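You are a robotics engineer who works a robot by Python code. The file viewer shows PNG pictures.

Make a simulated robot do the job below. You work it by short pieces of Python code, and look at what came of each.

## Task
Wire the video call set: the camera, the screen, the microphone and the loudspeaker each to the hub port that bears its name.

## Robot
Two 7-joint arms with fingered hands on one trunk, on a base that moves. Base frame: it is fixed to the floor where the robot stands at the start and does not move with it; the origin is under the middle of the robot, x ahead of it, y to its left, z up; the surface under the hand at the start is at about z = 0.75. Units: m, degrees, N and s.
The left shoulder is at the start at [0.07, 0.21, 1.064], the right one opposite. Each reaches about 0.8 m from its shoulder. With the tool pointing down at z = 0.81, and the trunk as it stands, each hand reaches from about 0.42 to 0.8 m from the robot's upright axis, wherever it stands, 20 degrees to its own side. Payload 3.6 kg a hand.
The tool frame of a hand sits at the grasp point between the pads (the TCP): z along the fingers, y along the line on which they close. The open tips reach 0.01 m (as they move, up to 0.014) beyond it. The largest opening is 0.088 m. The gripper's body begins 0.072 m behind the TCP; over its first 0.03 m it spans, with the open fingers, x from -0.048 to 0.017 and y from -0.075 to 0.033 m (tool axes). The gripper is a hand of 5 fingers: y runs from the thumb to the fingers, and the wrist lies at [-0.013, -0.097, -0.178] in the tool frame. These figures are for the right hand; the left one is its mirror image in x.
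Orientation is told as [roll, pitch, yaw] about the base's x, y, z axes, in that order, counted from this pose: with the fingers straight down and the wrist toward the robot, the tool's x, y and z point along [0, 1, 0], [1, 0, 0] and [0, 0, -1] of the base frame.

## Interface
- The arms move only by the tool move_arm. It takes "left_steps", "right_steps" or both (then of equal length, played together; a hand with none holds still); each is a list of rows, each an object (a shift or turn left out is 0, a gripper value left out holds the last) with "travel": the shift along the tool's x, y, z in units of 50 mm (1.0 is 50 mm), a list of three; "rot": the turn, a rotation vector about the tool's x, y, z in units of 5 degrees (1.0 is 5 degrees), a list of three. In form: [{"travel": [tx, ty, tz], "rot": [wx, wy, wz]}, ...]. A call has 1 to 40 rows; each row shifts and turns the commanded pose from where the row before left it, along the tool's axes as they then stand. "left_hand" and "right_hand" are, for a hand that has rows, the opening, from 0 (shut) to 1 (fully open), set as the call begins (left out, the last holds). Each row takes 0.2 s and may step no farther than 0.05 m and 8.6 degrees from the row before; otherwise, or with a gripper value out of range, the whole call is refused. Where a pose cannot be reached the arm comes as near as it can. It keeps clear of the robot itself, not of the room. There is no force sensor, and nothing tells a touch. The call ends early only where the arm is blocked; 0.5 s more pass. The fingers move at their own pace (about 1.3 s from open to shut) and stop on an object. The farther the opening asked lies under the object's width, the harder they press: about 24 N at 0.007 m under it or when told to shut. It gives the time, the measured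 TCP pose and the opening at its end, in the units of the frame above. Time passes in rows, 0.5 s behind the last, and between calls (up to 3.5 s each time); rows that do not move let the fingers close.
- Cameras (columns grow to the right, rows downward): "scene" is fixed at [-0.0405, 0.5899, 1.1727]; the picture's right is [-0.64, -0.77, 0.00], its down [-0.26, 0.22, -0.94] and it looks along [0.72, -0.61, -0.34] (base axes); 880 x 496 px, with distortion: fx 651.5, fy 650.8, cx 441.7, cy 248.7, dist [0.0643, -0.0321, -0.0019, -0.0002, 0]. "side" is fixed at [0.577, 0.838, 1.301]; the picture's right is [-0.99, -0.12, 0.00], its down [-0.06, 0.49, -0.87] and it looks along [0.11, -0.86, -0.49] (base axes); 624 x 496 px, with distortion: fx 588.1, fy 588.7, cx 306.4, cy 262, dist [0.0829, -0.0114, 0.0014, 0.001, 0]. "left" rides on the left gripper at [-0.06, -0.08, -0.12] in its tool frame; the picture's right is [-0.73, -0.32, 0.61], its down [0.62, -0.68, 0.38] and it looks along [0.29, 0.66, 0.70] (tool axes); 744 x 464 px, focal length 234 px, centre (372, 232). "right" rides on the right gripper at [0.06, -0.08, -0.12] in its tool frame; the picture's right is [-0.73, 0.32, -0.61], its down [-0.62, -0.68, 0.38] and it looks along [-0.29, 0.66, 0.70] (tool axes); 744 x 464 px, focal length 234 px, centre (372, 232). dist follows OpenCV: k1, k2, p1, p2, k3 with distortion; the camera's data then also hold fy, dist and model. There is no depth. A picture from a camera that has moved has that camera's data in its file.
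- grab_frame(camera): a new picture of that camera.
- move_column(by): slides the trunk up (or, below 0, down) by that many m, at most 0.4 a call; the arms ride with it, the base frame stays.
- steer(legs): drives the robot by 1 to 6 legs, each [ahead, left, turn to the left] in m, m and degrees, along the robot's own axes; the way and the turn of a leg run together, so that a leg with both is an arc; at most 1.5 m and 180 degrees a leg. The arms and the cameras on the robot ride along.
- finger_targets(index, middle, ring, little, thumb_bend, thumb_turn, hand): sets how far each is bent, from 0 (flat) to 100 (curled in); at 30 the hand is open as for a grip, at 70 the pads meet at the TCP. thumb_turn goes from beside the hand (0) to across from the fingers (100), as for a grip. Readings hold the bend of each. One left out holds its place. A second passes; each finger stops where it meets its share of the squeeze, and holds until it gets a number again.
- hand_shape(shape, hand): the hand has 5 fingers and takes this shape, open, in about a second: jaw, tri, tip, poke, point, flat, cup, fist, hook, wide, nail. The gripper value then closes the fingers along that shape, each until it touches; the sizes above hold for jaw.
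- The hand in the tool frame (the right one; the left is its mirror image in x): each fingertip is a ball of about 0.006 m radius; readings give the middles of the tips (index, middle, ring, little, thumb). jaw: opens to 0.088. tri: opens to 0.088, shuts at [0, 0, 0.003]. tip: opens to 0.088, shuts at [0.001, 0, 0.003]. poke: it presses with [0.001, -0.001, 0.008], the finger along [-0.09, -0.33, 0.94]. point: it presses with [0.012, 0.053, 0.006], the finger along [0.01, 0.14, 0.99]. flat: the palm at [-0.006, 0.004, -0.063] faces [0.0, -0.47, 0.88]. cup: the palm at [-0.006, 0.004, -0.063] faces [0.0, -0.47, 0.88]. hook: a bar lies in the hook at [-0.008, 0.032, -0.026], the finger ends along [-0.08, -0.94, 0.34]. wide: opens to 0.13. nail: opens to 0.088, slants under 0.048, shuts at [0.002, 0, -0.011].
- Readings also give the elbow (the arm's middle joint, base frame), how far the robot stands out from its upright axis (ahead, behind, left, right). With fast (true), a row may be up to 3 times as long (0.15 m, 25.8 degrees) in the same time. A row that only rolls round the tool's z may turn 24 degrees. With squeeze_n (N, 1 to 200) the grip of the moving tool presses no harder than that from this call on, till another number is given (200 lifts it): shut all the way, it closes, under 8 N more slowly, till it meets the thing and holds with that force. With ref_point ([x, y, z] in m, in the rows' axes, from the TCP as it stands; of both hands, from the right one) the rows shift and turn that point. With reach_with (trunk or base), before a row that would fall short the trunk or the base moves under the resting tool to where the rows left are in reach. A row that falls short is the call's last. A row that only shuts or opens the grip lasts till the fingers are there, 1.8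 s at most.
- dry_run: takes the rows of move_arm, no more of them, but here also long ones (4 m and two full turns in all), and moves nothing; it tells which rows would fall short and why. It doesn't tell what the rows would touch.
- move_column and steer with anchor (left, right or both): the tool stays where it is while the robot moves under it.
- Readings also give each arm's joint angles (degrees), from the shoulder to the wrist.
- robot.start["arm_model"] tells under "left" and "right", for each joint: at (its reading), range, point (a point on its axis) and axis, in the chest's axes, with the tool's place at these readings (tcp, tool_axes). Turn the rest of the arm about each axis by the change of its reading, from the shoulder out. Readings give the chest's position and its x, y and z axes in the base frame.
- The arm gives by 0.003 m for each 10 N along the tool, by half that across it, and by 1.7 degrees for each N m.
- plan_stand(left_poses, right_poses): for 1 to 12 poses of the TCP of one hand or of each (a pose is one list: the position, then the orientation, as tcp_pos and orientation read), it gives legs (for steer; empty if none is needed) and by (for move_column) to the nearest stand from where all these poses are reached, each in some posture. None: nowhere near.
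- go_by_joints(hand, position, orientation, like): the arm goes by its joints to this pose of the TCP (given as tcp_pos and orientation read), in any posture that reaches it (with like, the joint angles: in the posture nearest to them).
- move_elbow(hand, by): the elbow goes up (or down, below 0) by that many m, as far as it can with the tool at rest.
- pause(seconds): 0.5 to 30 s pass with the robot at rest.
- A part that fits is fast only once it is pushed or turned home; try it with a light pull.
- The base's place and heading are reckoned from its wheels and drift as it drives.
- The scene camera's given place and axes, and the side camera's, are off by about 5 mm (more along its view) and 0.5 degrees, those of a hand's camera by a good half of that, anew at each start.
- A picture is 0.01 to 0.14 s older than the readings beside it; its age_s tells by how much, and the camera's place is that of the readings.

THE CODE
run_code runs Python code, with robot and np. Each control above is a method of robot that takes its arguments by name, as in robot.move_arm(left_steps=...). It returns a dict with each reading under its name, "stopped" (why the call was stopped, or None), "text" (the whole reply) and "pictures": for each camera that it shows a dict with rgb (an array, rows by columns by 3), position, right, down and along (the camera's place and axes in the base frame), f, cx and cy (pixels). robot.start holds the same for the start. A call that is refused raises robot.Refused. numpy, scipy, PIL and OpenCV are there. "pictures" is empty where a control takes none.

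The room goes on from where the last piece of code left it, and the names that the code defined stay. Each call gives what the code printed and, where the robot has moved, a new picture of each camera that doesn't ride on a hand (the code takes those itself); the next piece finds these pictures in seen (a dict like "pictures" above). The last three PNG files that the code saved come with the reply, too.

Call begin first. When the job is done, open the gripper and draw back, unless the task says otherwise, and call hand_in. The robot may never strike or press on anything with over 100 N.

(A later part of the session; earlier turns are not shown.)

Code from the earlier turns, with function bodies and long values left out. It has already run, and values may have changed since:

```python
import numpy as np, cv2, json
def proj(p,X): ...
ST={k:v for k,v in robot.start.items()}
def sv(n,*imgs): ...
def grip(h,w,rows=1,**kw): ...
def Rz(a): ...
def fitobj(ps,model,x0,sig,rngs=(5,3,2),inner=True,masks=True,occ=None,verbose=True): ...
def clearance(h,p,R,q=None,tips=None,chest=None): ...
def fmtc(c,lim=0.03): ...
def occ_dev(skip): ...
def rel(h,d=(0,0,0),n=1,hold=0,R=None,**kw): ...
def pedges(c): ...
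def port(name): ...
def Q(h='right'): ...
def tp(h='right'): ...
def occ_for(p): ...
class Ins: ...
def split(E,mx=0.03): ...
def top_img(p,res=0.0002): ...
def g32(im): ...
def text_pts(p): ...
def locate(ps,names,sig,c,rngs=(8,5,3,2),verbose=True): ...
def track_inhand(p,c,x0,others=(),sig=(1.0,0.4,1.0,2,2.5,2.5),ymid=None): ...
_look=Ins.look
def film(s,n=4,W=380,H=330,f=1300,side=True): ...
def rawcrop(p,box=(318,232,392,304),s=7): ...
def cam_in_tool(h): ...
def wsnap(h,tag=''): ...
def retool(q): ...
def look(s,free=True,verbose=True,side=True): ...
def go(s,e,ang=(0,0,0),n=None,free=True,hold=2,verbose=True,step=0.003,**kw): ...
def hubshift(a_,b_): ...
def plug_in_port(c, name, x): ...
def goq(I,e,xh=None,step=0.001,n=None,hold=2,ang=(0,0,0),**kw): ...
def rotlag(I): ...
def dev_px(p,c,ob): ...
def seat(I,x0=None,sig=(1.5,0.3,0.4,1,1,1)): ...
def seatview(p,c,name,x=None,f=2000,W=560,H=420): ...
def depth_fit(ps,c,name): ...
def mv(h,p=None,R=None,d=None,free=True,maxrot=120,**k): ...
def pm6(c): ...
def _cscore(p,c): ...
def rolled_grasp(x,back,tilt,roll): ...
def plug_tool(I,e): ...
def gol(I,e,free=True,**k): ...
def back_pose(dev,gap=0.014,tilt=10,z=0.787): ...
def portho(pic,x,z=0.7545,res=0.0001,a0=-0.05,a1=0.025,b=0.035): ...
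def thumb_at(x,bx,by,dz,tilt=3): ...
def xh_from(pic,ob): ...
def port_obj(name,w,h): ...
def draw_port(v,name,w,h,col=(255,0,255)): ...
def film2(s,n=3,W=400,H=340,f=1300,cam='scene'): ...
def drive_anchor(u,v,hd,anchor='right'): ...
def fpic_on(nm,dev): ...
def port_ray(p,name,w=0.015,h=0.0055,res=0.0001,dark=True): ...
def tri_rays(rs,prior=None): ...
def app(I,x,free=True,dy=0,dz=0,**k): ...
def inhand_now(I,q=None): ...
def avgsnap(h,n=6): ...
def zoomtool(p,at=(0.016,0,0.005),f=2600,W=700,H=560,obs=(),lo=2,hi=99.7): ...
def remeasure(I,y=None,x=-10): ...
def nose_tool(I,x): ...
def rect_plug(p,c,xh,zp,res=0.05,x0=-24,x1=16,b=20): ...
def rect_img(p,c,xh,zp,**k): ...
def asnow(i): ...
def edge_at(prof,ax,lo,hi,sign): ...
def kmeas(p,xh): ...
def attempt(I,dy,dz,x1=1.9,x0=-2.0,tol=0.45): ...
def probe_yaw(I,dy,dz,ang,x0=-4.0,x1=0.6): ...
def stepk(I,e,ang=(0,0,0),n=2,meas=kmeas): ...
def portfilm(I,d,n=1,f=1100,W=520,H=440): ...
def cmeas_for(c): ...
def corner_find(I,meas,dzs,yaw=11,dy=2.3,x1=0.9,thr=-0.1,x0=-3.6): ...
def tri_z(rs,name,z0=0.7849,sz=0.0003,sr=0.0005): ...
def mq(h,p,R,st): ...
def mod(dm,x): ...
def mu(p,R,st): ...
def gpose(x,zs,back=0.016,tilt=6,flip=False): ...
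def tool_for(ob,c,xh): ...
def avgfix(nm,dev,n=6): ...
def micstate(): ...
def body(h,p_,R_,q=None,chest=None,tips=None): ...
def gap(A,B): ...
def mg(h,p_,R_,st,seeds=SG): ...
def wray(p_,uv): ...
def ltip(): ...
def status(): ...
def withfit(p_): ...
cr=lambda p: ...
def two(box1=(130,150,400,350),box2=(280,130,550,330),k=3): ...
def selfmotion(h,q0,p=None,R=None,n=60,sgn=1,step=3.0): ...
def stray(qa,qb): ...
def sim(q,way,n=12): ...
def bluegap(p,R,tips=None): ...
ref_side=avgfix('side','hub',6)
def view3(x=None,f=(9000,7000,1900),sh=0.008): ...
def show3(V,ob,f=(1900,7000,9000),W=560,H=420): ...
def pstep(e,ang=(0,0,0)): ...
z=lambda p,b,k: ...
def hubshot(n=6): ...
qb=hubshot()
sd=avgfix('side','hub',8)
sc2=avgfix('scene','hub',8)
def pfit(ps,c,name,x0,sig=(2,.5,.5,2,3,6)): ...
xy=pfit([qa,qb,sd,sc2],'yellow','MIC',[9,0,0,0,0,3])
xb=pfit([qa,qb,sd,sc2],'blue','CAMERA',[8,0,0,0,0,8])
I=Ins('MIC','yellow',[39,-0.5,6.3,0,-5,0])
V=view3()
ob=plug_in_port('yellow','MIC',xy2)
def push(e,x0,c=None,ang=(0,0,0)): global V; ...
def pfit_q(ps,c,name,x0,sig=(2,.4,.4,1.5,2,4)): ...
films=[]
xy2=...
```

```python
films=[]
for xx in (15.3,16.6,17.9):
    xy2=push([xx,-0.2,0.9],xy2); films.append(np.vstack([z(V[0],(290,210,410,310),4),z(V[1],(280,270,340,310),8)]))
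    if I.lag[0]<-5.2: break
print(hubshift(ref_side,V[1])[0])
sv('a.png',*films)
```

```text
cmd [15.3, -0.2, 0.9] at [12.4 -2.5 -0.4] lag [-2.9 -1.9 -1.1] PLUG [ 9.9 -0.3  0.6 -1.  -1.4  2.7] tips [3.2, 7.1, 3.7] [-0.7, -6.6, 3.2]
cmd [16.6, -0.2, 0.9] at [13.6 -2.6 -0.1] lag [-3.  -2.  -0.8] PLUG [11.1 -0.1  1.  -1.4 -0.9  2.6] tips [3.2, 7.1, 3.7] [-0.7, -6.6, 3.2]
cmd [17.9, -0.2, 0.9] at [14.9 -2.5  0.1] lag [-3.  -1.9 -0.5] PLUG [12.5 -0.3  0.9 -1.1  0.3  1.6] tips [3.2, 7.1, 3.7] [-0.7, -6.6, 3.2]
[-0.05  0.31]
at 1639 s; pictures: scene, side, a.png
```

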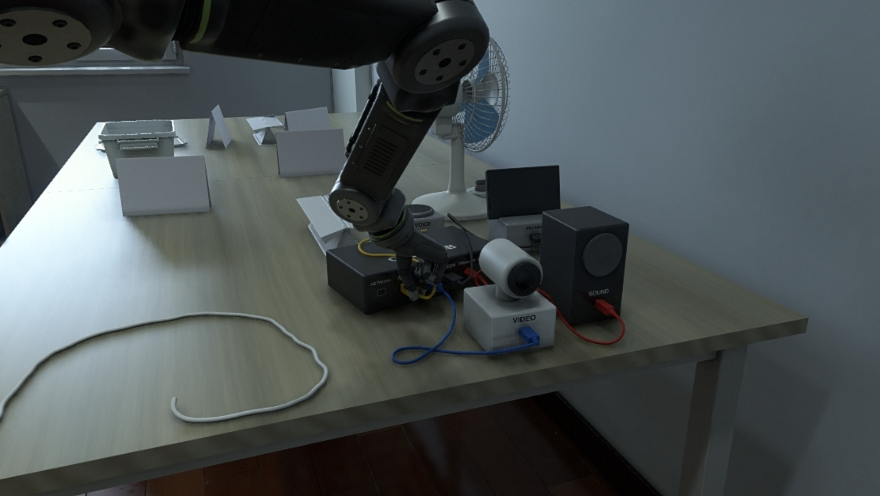

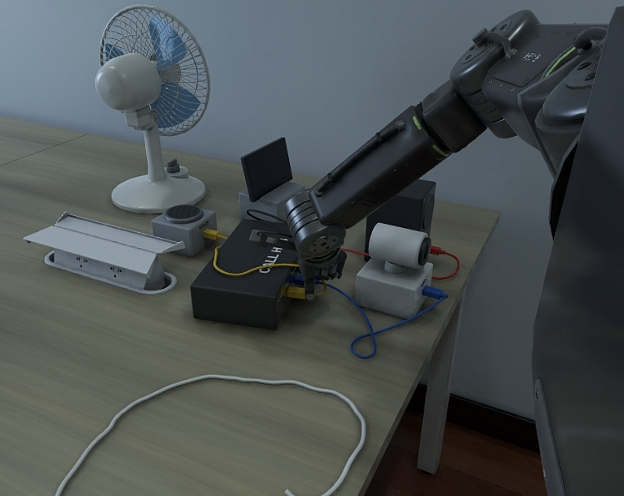

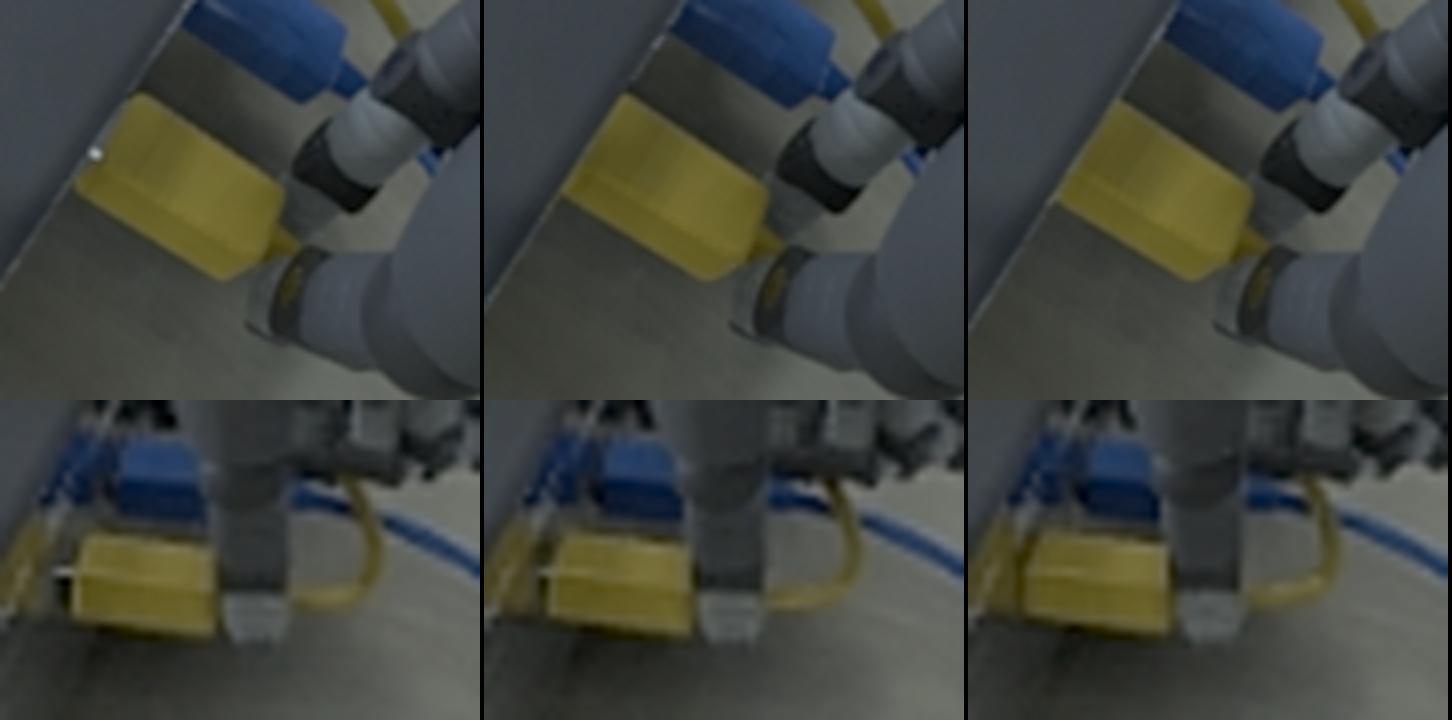

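```python
films=[]
for xx in (19.1,20.2):
    xy2=push([xx,-0.2,0.9],xy2); films.append(np.vstack([z(V[0],(290,210,410,310),4),z(V[1],(280,270,340,310),8)]))
    print(hubshift(ref_side,V[1])[0])
    if I.lag[0]<-4.8: break
sv('a.png',*films)
```

```text
cmd [19.1, -0.2, 0.9] at [15.2 -2.8  0.5] lag [-3.9 -2.2 -0.2] PLUG [12.6 -0.2  1.  -0.9  0.2  2.5] tips [3.2, 7.1, 3.7] [-0.7, -6.6, 3.2]
[-0.05  0.3 ]
cmd [20.2, -0.2, 0.9] at [15.5 -2.6  0.6] lag [-4.7 -2.   0. ] PLUG [12.7 -0.2  0.8 -0.9  1.4  2. ] tips [3.2, 7.1, 3.7] [-0.7, -6.6, 3.2]
[-0.05  0.28]
at 1640 s; pictures: scene, side, a.png
```

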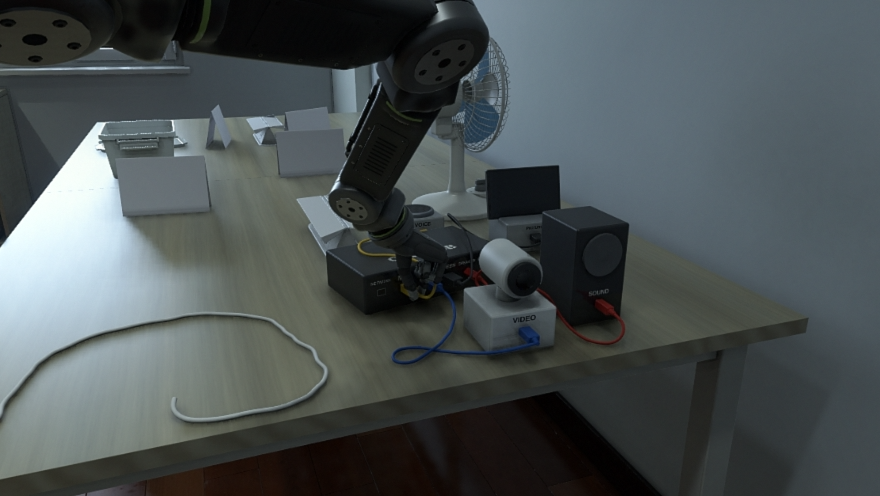

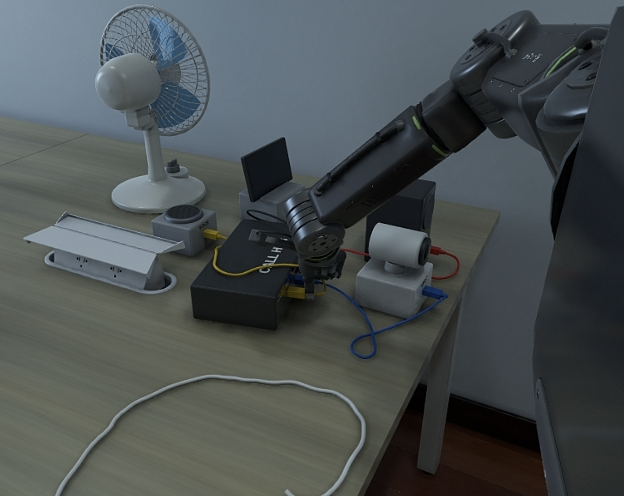

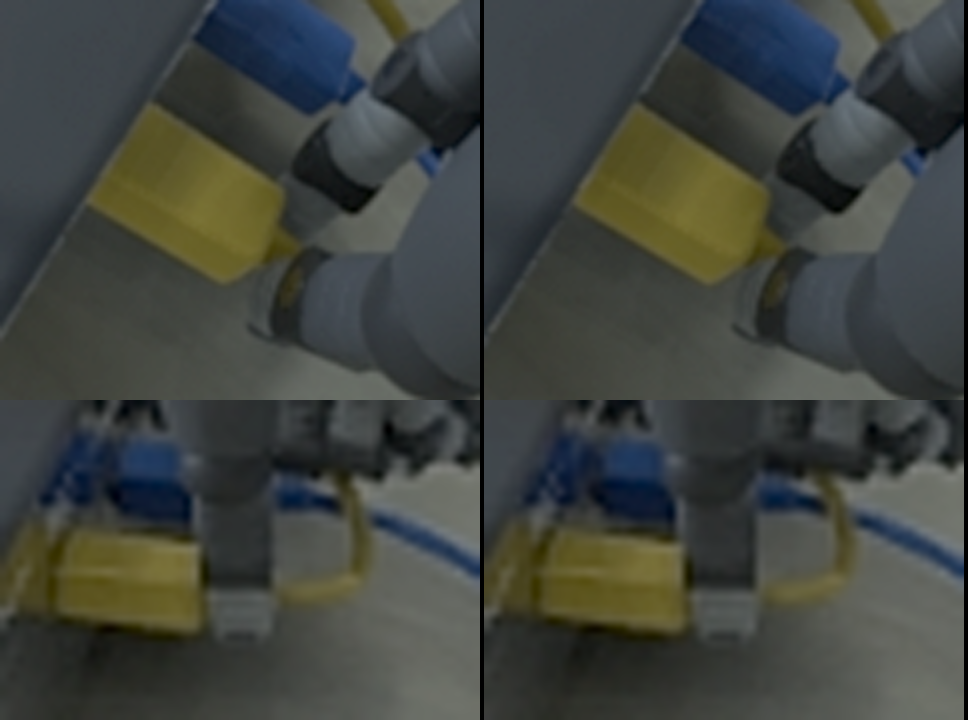

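```python
goq(I,[15.0,-1.5,0.6],n=3); q=_look(I,False,True)
grip('right',0.013,squeeze_n=8)
goq(I,[12.5,-1.2,0.8],n=2)
rel('right',[0,0,0.015],n=4,hold=0); rel('right',[0,0,0.03],n=4,hold=1)
V=view3(); xy3=pfit(list(V),'yellow','MIC',[12.7,-0.3,0.6,0,0,1]); xb=pfit(list(V),'blue','CAMERA',xb)
sv('b.png',z(V[1],(270,240,370,320),8),z(V[2],(385,250,485,330),8)); sv('c.png',z(V[0],(260,170,440,340),5))
```

```text
tip [14.26 -2.14  0.45] ang [-0.4  0.1 -0.2] lag [-0.7 -0.4 -0. ] vis-read [ 0.8 -0.2  0.6] tips [[3.2, 7.1, 3.7], [-7.1, -1.4, -49.0], [-0.3, -6.4, 3.1]]
right width 0.0137 bend [63.0, 93.0, 96.0, 96.0, 65.0, 100.0] 
   tips mm [[0.1, 13.2, 3.1], [-6.7, -2.5, -40.0], [-21.6, -6.4, -48.6], [-30.2, -6.3, -52.2], [-0.2, -14.1, 2.1]]
fit [12.453  -0.4247  1.0667 -0.4695 -2.9907  2.7596] n 86 med 0.19
fit [ 7.2775 -0.2299  0.6852 -2.2085 -5.0903  9.1603] n 76 med 0.19
at 1646 s; pictures: scene, side, b.png, c.png
```

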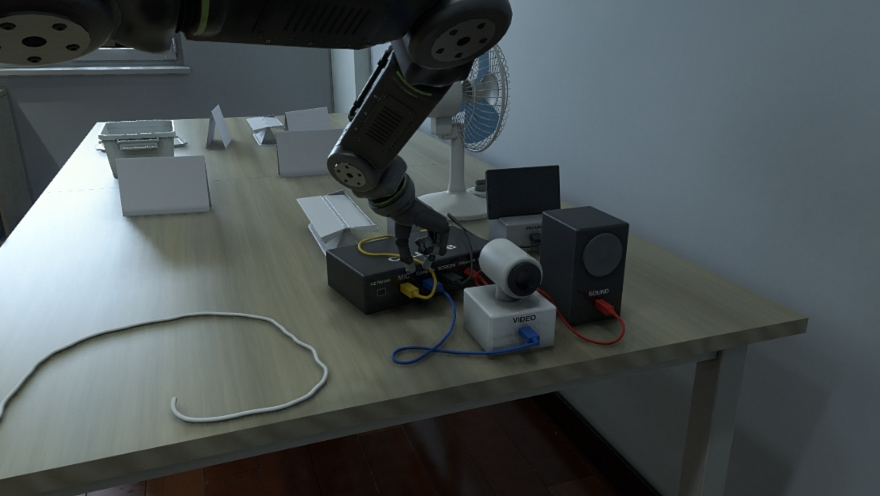

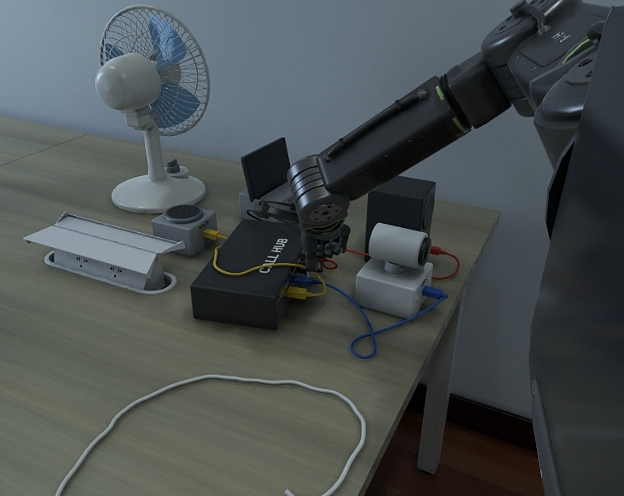

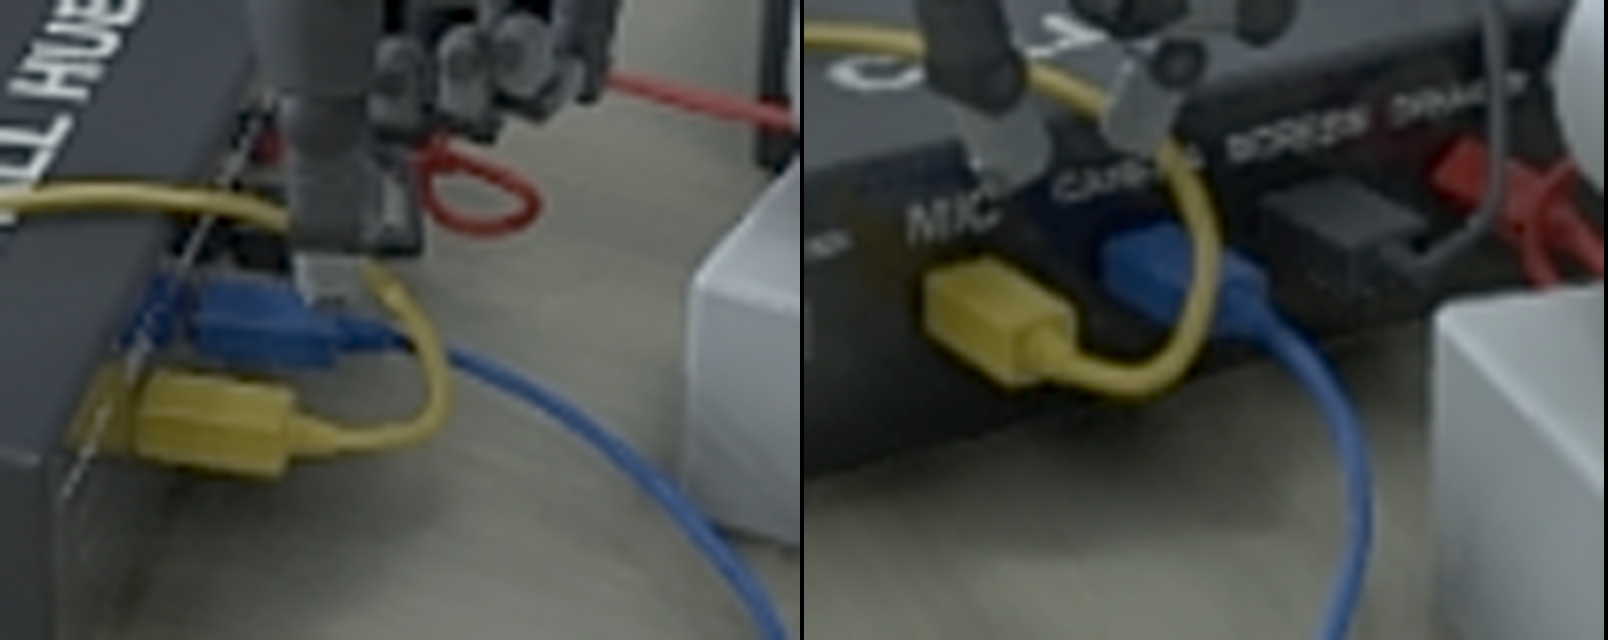

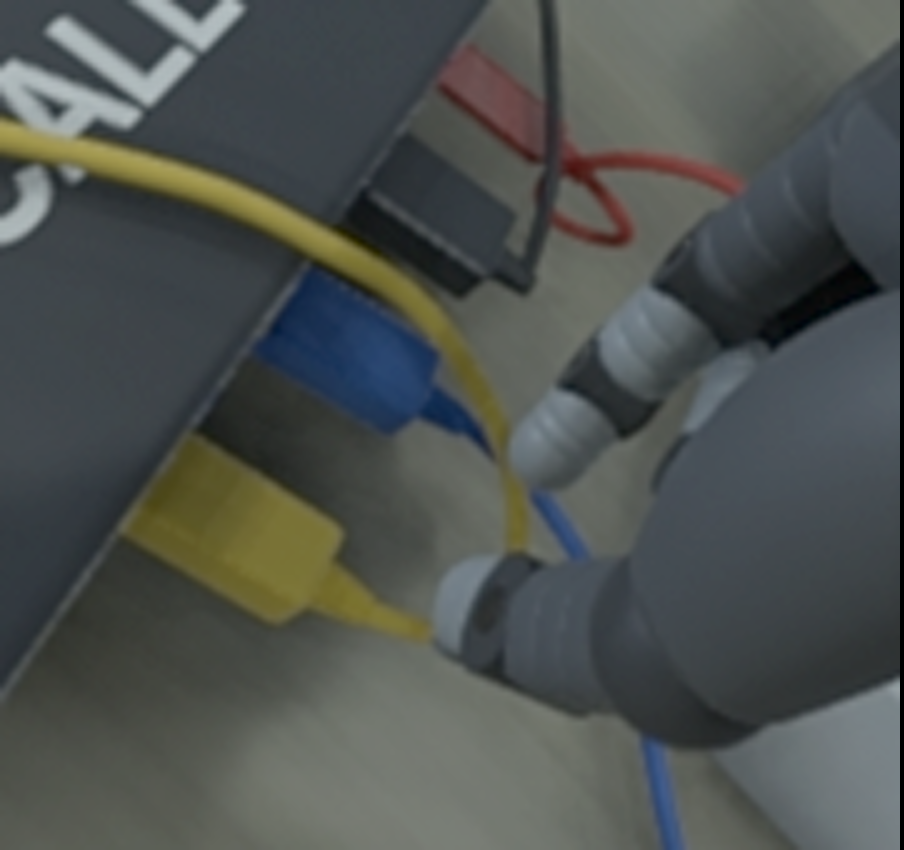

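```python
Iy1=I
I=Ins('CAMERA','blue',[38.5,-0.5,6.3,0,-5,0]); I.VR=[];I.hist=[];I.B=list(Iy1.B[-2:]); I.poff=np.zeros(3)
p_,R_=I.target([7.3,-1.5,-1]); print(p_,fmtc(clearance('right',p_,R_,Q('right')),0.03))
mv('right',p_+[0,0,0.048],R_,step=0.012,hold=2)
grip('right',0.021,squeeze_n=8)
q=gol(I,[7.3,-1.5,32],step=0.004); I.B=I.B[-2:]
V=view3()
sv('b.png',z(V[1],(270,240,370,320),8),z(V[2],(385,250,485,330),8)); sv('c.png',z(V[0],(260,170,440,340),5))
```

```text
[0.613  0.2325 0.7873] cam-little 17, barrel-palm 17, table-index 26
right at [0.613  0.2323 0.8333] hd 13.0 err [ 0.  -0.2 -2. ] [-0.   0.1 -0.4] marg 29 | 
right width 0.0199 bend [60.0, 93.0, 95.0, 96.0, 63.0, 100.0] 
   tips mm [[-0.3, 16.9, 3.6], [-6.7, -2.5, -40.0], [-21.1, -5.1, -47.3], [-30.2, -6.3, -52.2], [-0.5, -17.1, 3.0]]
tip [ 8.16 -1.68 32.3 ] ang [-0.3  0.2  0.4] lag [ 0.6 -0.4  0.3] vis-read [ 1.7 -0.1 -0.2] tips [[-0.3, 16.9, 3.6], [-6.7, -2.5, -40.0], [-0.5, -17.1, 3.0]]
at 1649 s; pictures: scene, side, b.png, c.png
```

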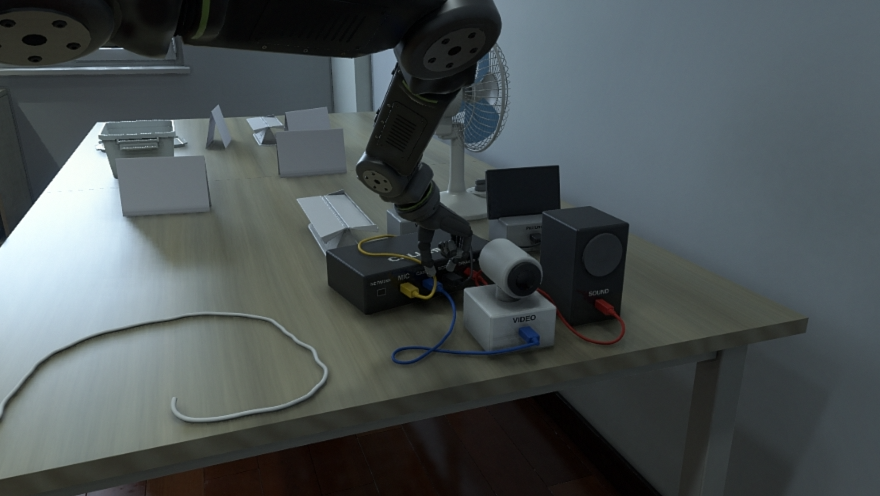

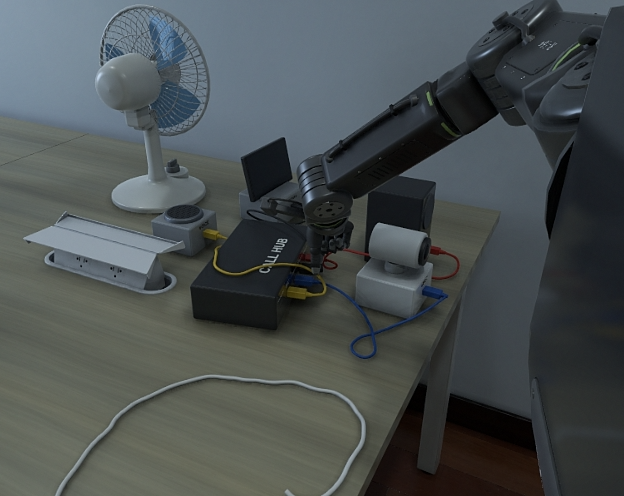

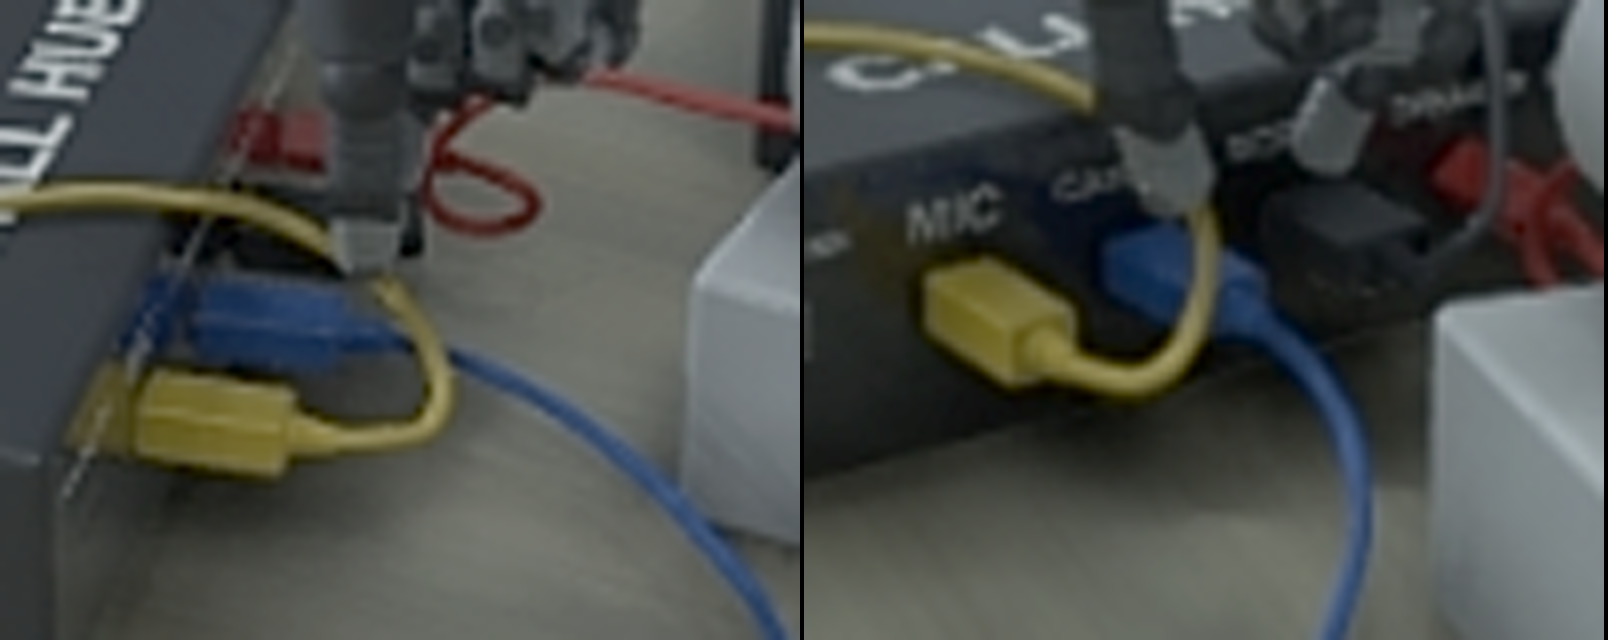

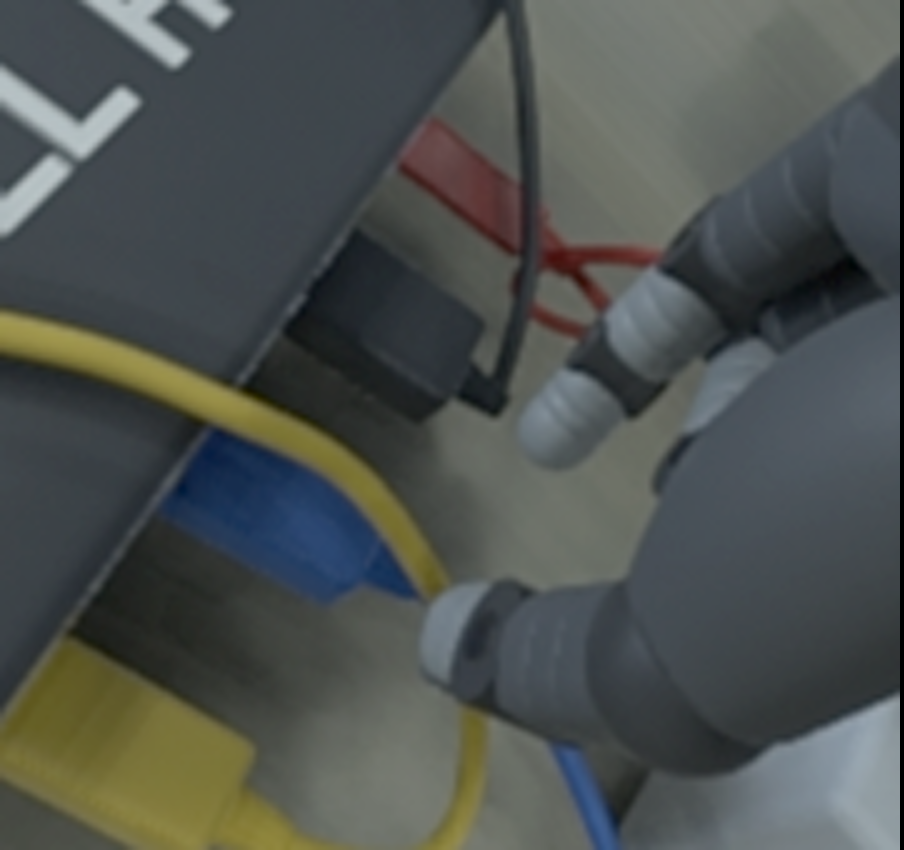

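```python
def ycol(p):
    im=p['rgb'].astype(float); return (im[...,0]+im[...,1]-2*im[...,2])/(im.sum(2)+12)
from scipy.ndimage import map_coordinates
pt,hd=port('CAMERA'); Rh=Rz(hd)
G=np.array(np.meshgrid(np.arange(-70,-5,1.),np.arange(-15,45,1.),np.arange(-5,40,1.),indexing='ij')).reshape(3,-1).T
Xw=G*1e-3@Rh.T+pt
sco=np.min([map_coordinates(ycol(p_),proj(p_,Xw)[:,::-1].T,order=1) for p_ in (sd,sc2,qb)],0)
good=G[sco>0.22]
for x_ in range(-65,-5,5):
    g=good[(abs(good[:,0]-x_)<1.5)&(good[:,1]<26)]
    if len(g): print(x_,g[:,1:].mean(0).round(1),g[:,1].min(),g[:,1].max(),len(g))
t,R=V[0]['tool']; print('tips in port frame',((np.array(ST['right_fingertips'])@R.T+t-pt)@Rh*1000).round(1)[[0,1,4]])
```

```text
-65 [23.   5.6] 19.0 25.0 87
-60 [19.  8.] 14.0 25.0 308
-55 [12.9 17.8] 11.0 15.0 90
-50 [11.1 22.5] 6.0 18.0 199
-45 [ 8.9 24.3] 3.0 16.0 281
-40 [ 7.1 25. ] 2.0 13.0 230
-35 [ 5.7 26. ] 0.0 11.0 234
-30 [ 3.9 27.2] -1.0 8.0 184
-25 [ 3.3 29.1] -1.0 7.0 173
-20 [ 3.5 31.2] -1.0 7.0 159
-15 [ 4.  32.2] 0.0 8.0 153
-10 [ 5.  32.4] 1.0 9.0 139
tips in port frame [[-40.1 -19.4  31.8]
 [-50.3   0.1  74.7]
 [-40.6  14.6  32.3]]
at 1649 s; pictures: none, as the robot has not moved
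```

```python
goq(I,[7.0,4,32],step=0.003,hold=1); goq(I,[7.0,4,17],step=0.003,hold=1); V1=view3()
goq(I,[7.0,-2,10],step=0.003,hold=1); q=gol(I,[7.0,-3,-1],step=0.003); I.B=I.B[-3:]
V=view3(); xb2=pfit(list(V),'blue','CAMERA',xb); print(xh_from(V[0],plug_in_port('blue','CAMERA',xb2)).round(1))
sv('b.png',z(V[1],(270,240,370,320),8),z(V[2],(385,250,485,330),8)); sv('c.png',z(V1[0],(260,170,440,340),5),z(V[0],(260,170,440,340),5))
```

```text
tip [ 6.3  -2.04 -0.79] ang [ 0.3 -0.1 -0.2] lag [-0.5  0.7  0.1] vis-read [2.  0.5 0.9] tips [[-0.3, 16.9, 3.6], [-6.7, -2.5, -40.0], [-0.5, -17.1, 3.0]]
fit [ 6.8245 -0.1271  1.2318 -5.246  -1.7344  6.3724] n 75 med 0.21
[39.2 -2.4  4.3 -5.  -3.4 -6.6]
at 1654 s; pictures: scene, side, b.png, c.png
```

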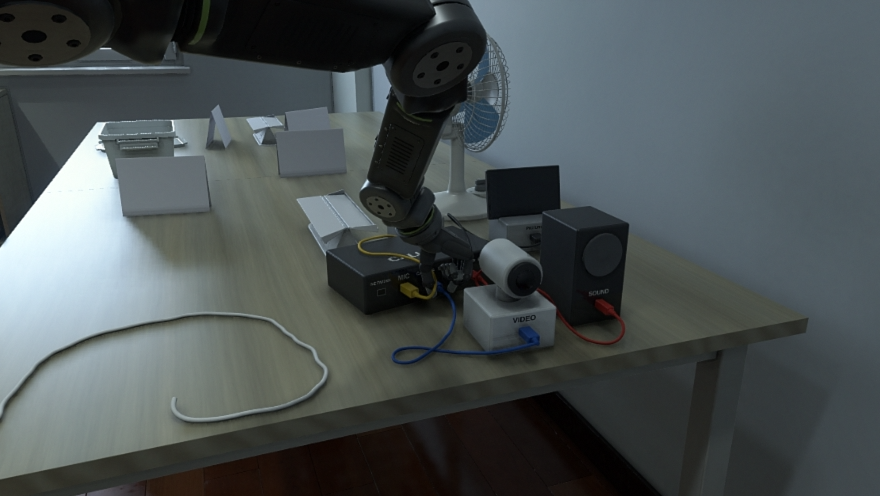

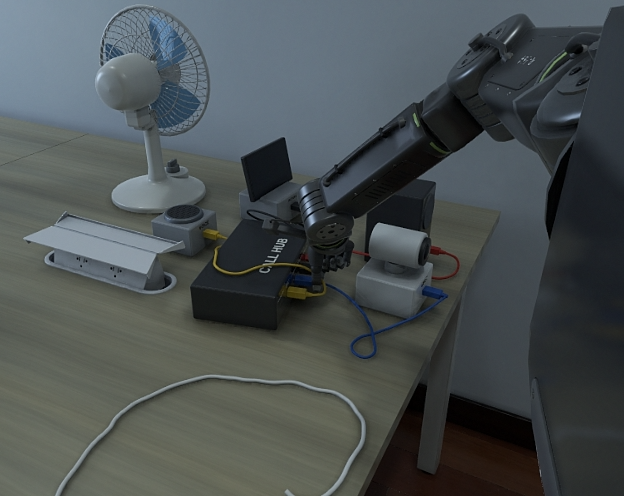

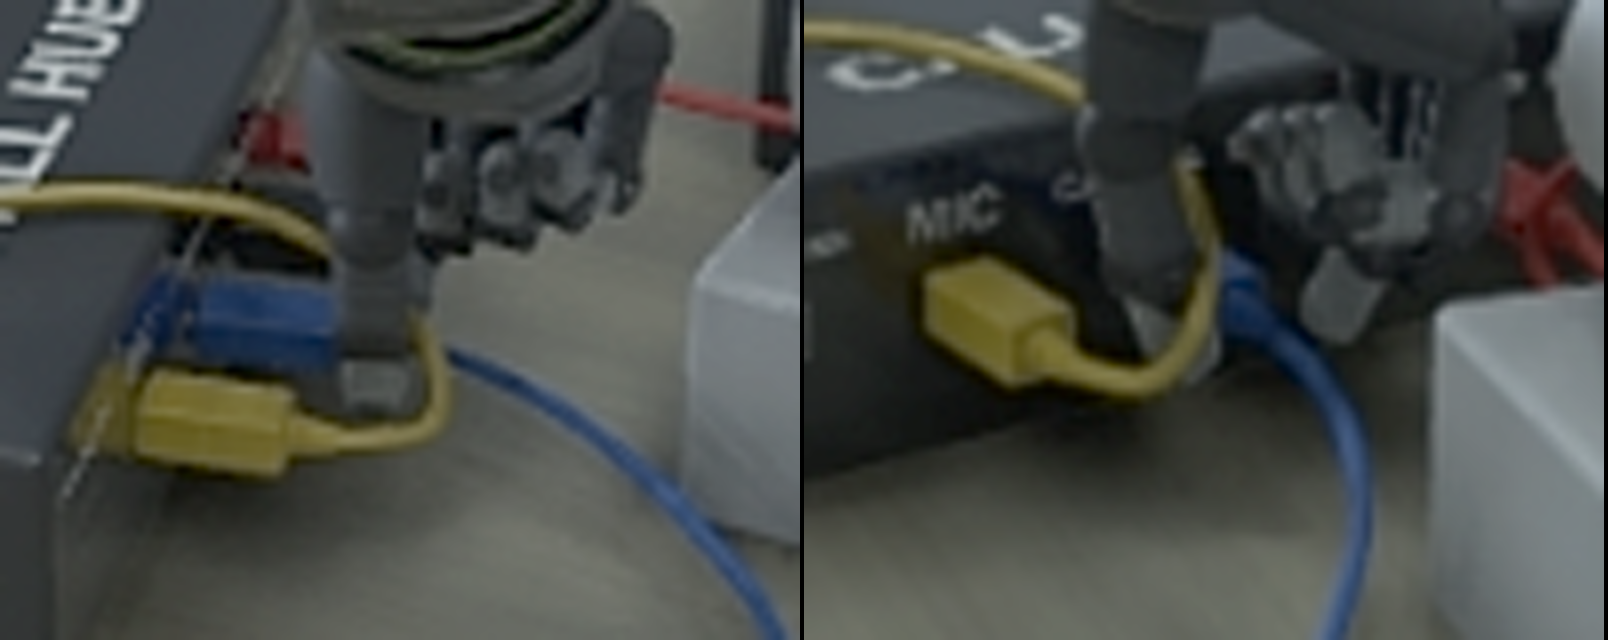

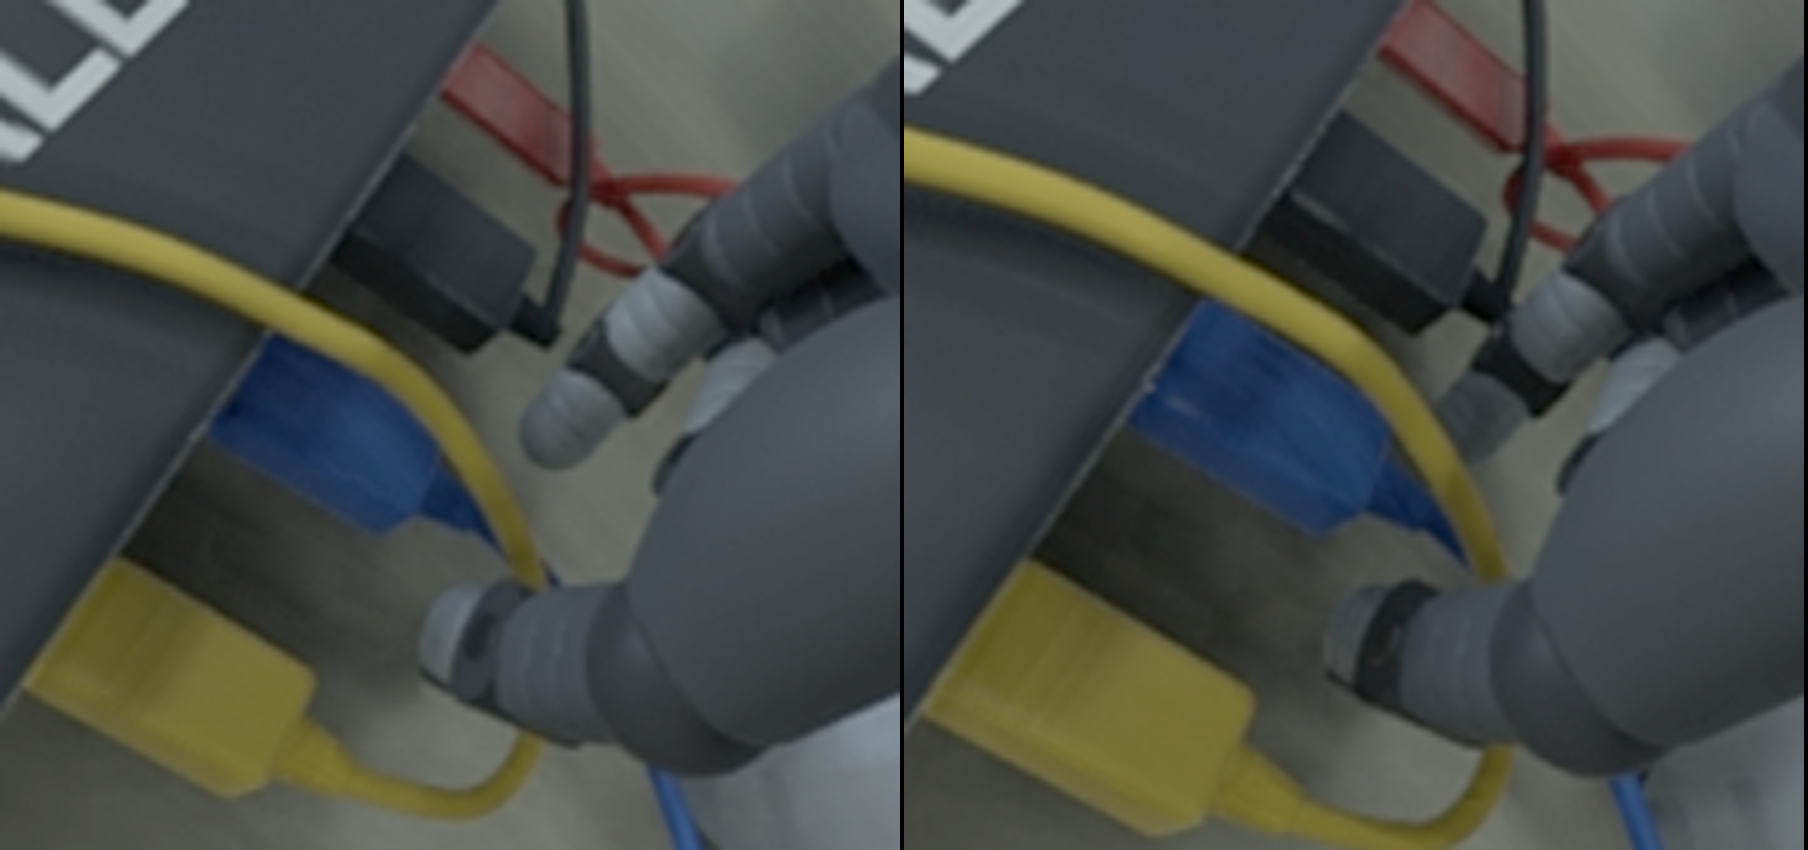

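```python
q=gol(I,[7.5,-3.3,-0.3]); I.B=I.B[-3:]
grip('right',0.0,squeeze_n=8)
films=[]
for e in ([7.5,-3.3,-0.3],[8,-1.2,0.3],[9.3,0.3,0.5]):
    xb2=push(e,xb2); films.append(np.vstack([z(V[0],(290,210,410,310),4),z(V[1],(280,260,340,300),8)]))
sv('a.png',*films); sv('c.png',z(V[0],(260,170,440,340),5))
```

```text
tip [ 7.35 -1.5   0.08] ang [ 0.3 -0.1 -0.1] lag [-0.1  1.4  0.2] vis-read [2.4 0.5 0.8] tips [[-0.3, 16.9, 3.6], [-6.7, -2.5, -40.0], [-0.5, -17.1, 3.0]]
right width 0.0 bend [67.0, 96.0, 98.0, 98.0, 70.0, 100.0] 
   tips mm [[0.7, 7.9, 3.9], [-7.1, -3.4, -43.8], [-21.0, -5.6, -50.2], [-30.3, -5.8, -53.8], [-0.1, -5.7, 2.9]]
cmd [7.5, -3.3, -0.3] at [ 7.4 -3.  -0.1] lag [-0.1  0.4  0.1] PLUG [ 7.  -0.4  0.8 -1.2 -1.9  5.6] tips [0.7, 7.9, 3.9] [-0.1, -5.7, 2.9]
cmd [8, -1.2, 0.3] at [ 7.4 -1.4  1.1] lag [-0.6 -0.1  0.8] PLUG [ 7.4 -0.1  1.  -1.5  1.   2.8] tips [0.7, 7.9, 3.9] [-0.1, -5.7, 2.9]
cmd [9.3, 0.3, 0.5] at [ 7.8 -0.1  0.5] lag [-1.5 -0.2 -0.1] PLUG [ 7.4 -0.1  0.9 -1.5  0.4  0. ] tips [0.7, 7.9, 3.9] [-0.1, -5.7, 2.9]
at 1660 s; pictures: scene, side, a.png, c.png
```

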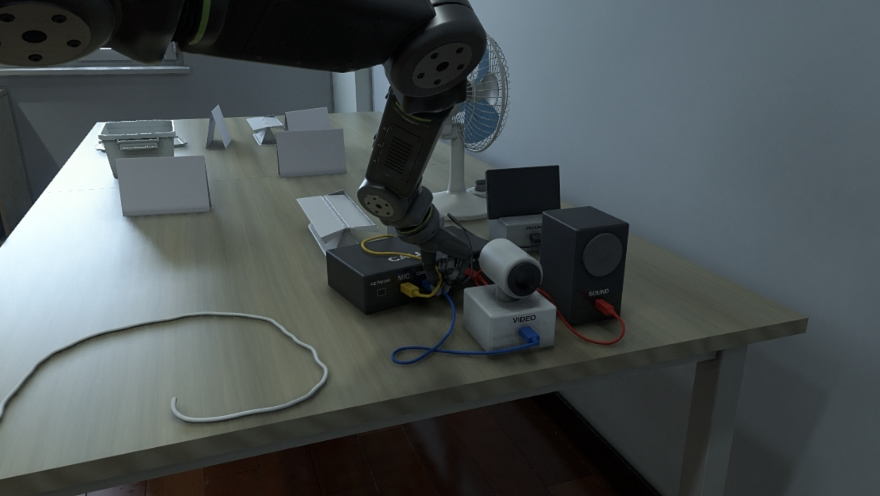

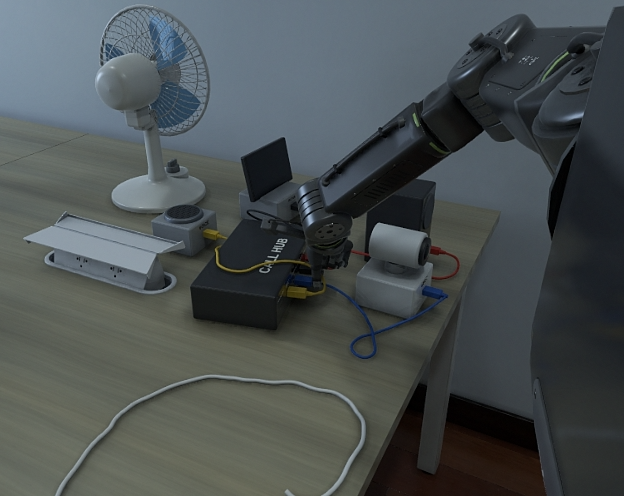

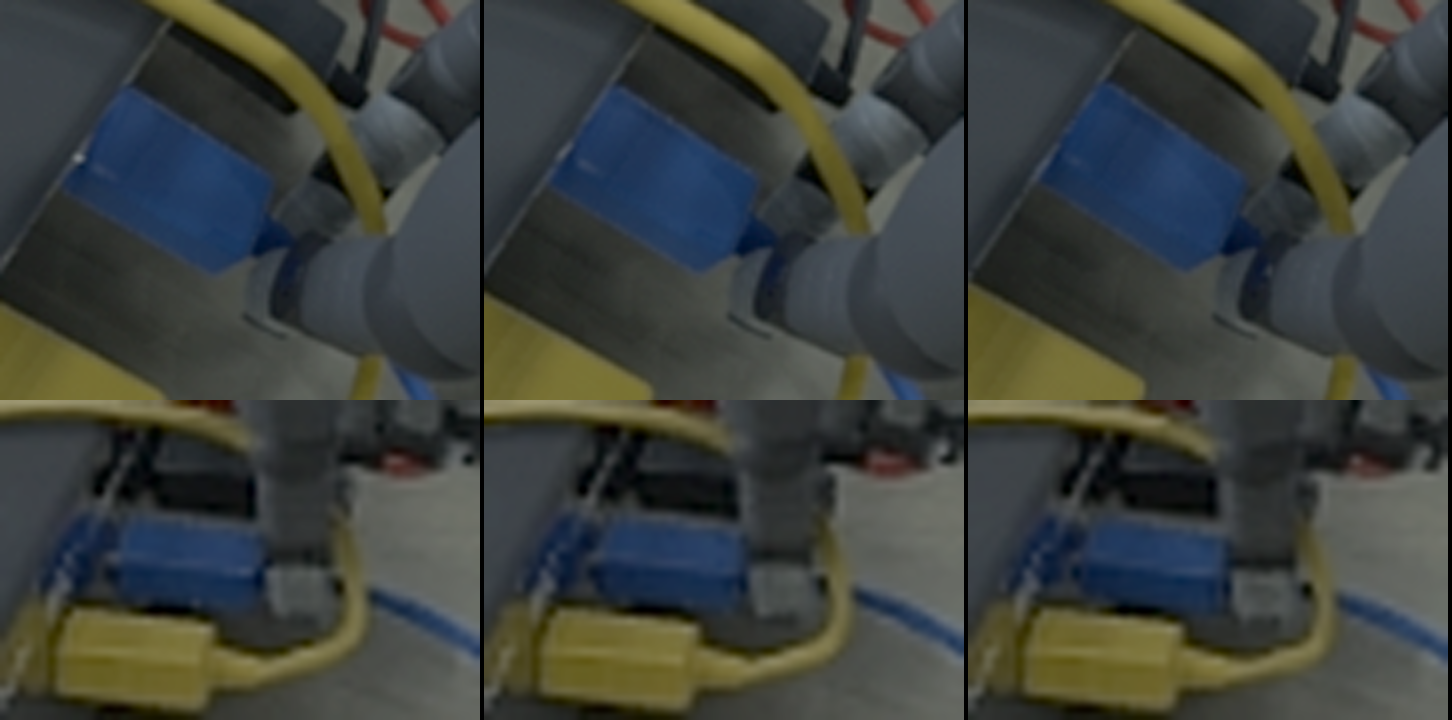

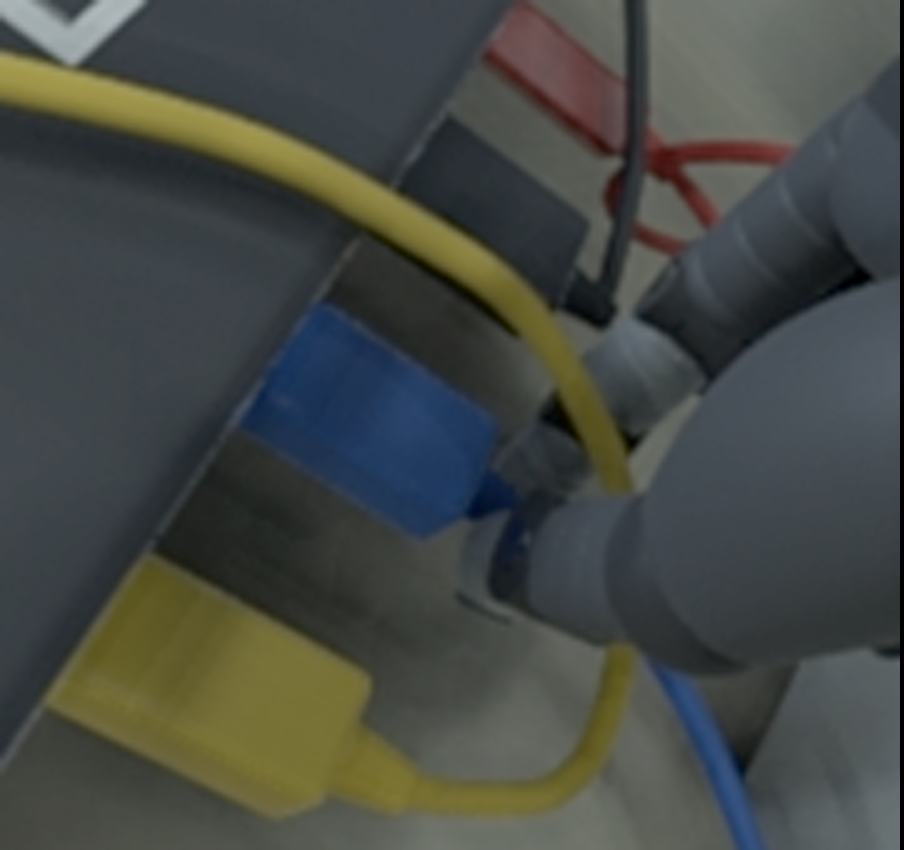

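```python
films=[]
for xx in (10.6,11.9,13.2,14.4):
    xb2=push([xx,0.0,0.5],xb2); films.append(np.vstack([z(V[0],(290,210,410,310),4),z(V[1],(280,260,340,300),8)]))
    if I.lag[0]<-4.4: break
print(hubshift(ref_side,V[1])[0])
sv('a.png',*films)
```

```text
cmd [10.6, 0.0, 0.5] at [ 8.5 -1.1  0.6] lag [-2.1 -0.9  0.1] PLUG [ 7.4 -0.4  0.9 -1.6 -0.1  1.8] tips [0.7, 7.9, 3.9] [-1.0, -5.8, 3.0]
cmd [11.9, 0.0, 0.5] at [ 9.3 -1.6 -0.1] lag [-2.6 -1.4 -0.6] PLUG [ 7.9 -0.5  0.9 -1.6 -0.3  2.3] tips [0.7, 7.9, 3.9] [-1.0, -5.8, 3.0]
cmd [13.2, 0.0, 0.5] at [ 9.9 -1.5  0.2] lag [-3.2 -1.3 -0.3] PLUG [ 8.4 -0.6  0.9 -1.6  1.2  1.6] tips [0.7, 7.9, 3.9] [-2.0, -4.8, 3.3]
cmd [14.4, 0.0, 0.5] at [10.7 -1.7  0.3] lag [-3.6 -1.5 -0. ] PLUG [ 8.4 -0.6  0.9 -1.7  1.   1.9] tips [0.7, 7.9, 3.9] [-2.0, -4.8, 3.3]
[-0.1   0.14]
at 1663 s; pictures: scene, side, a.png
```

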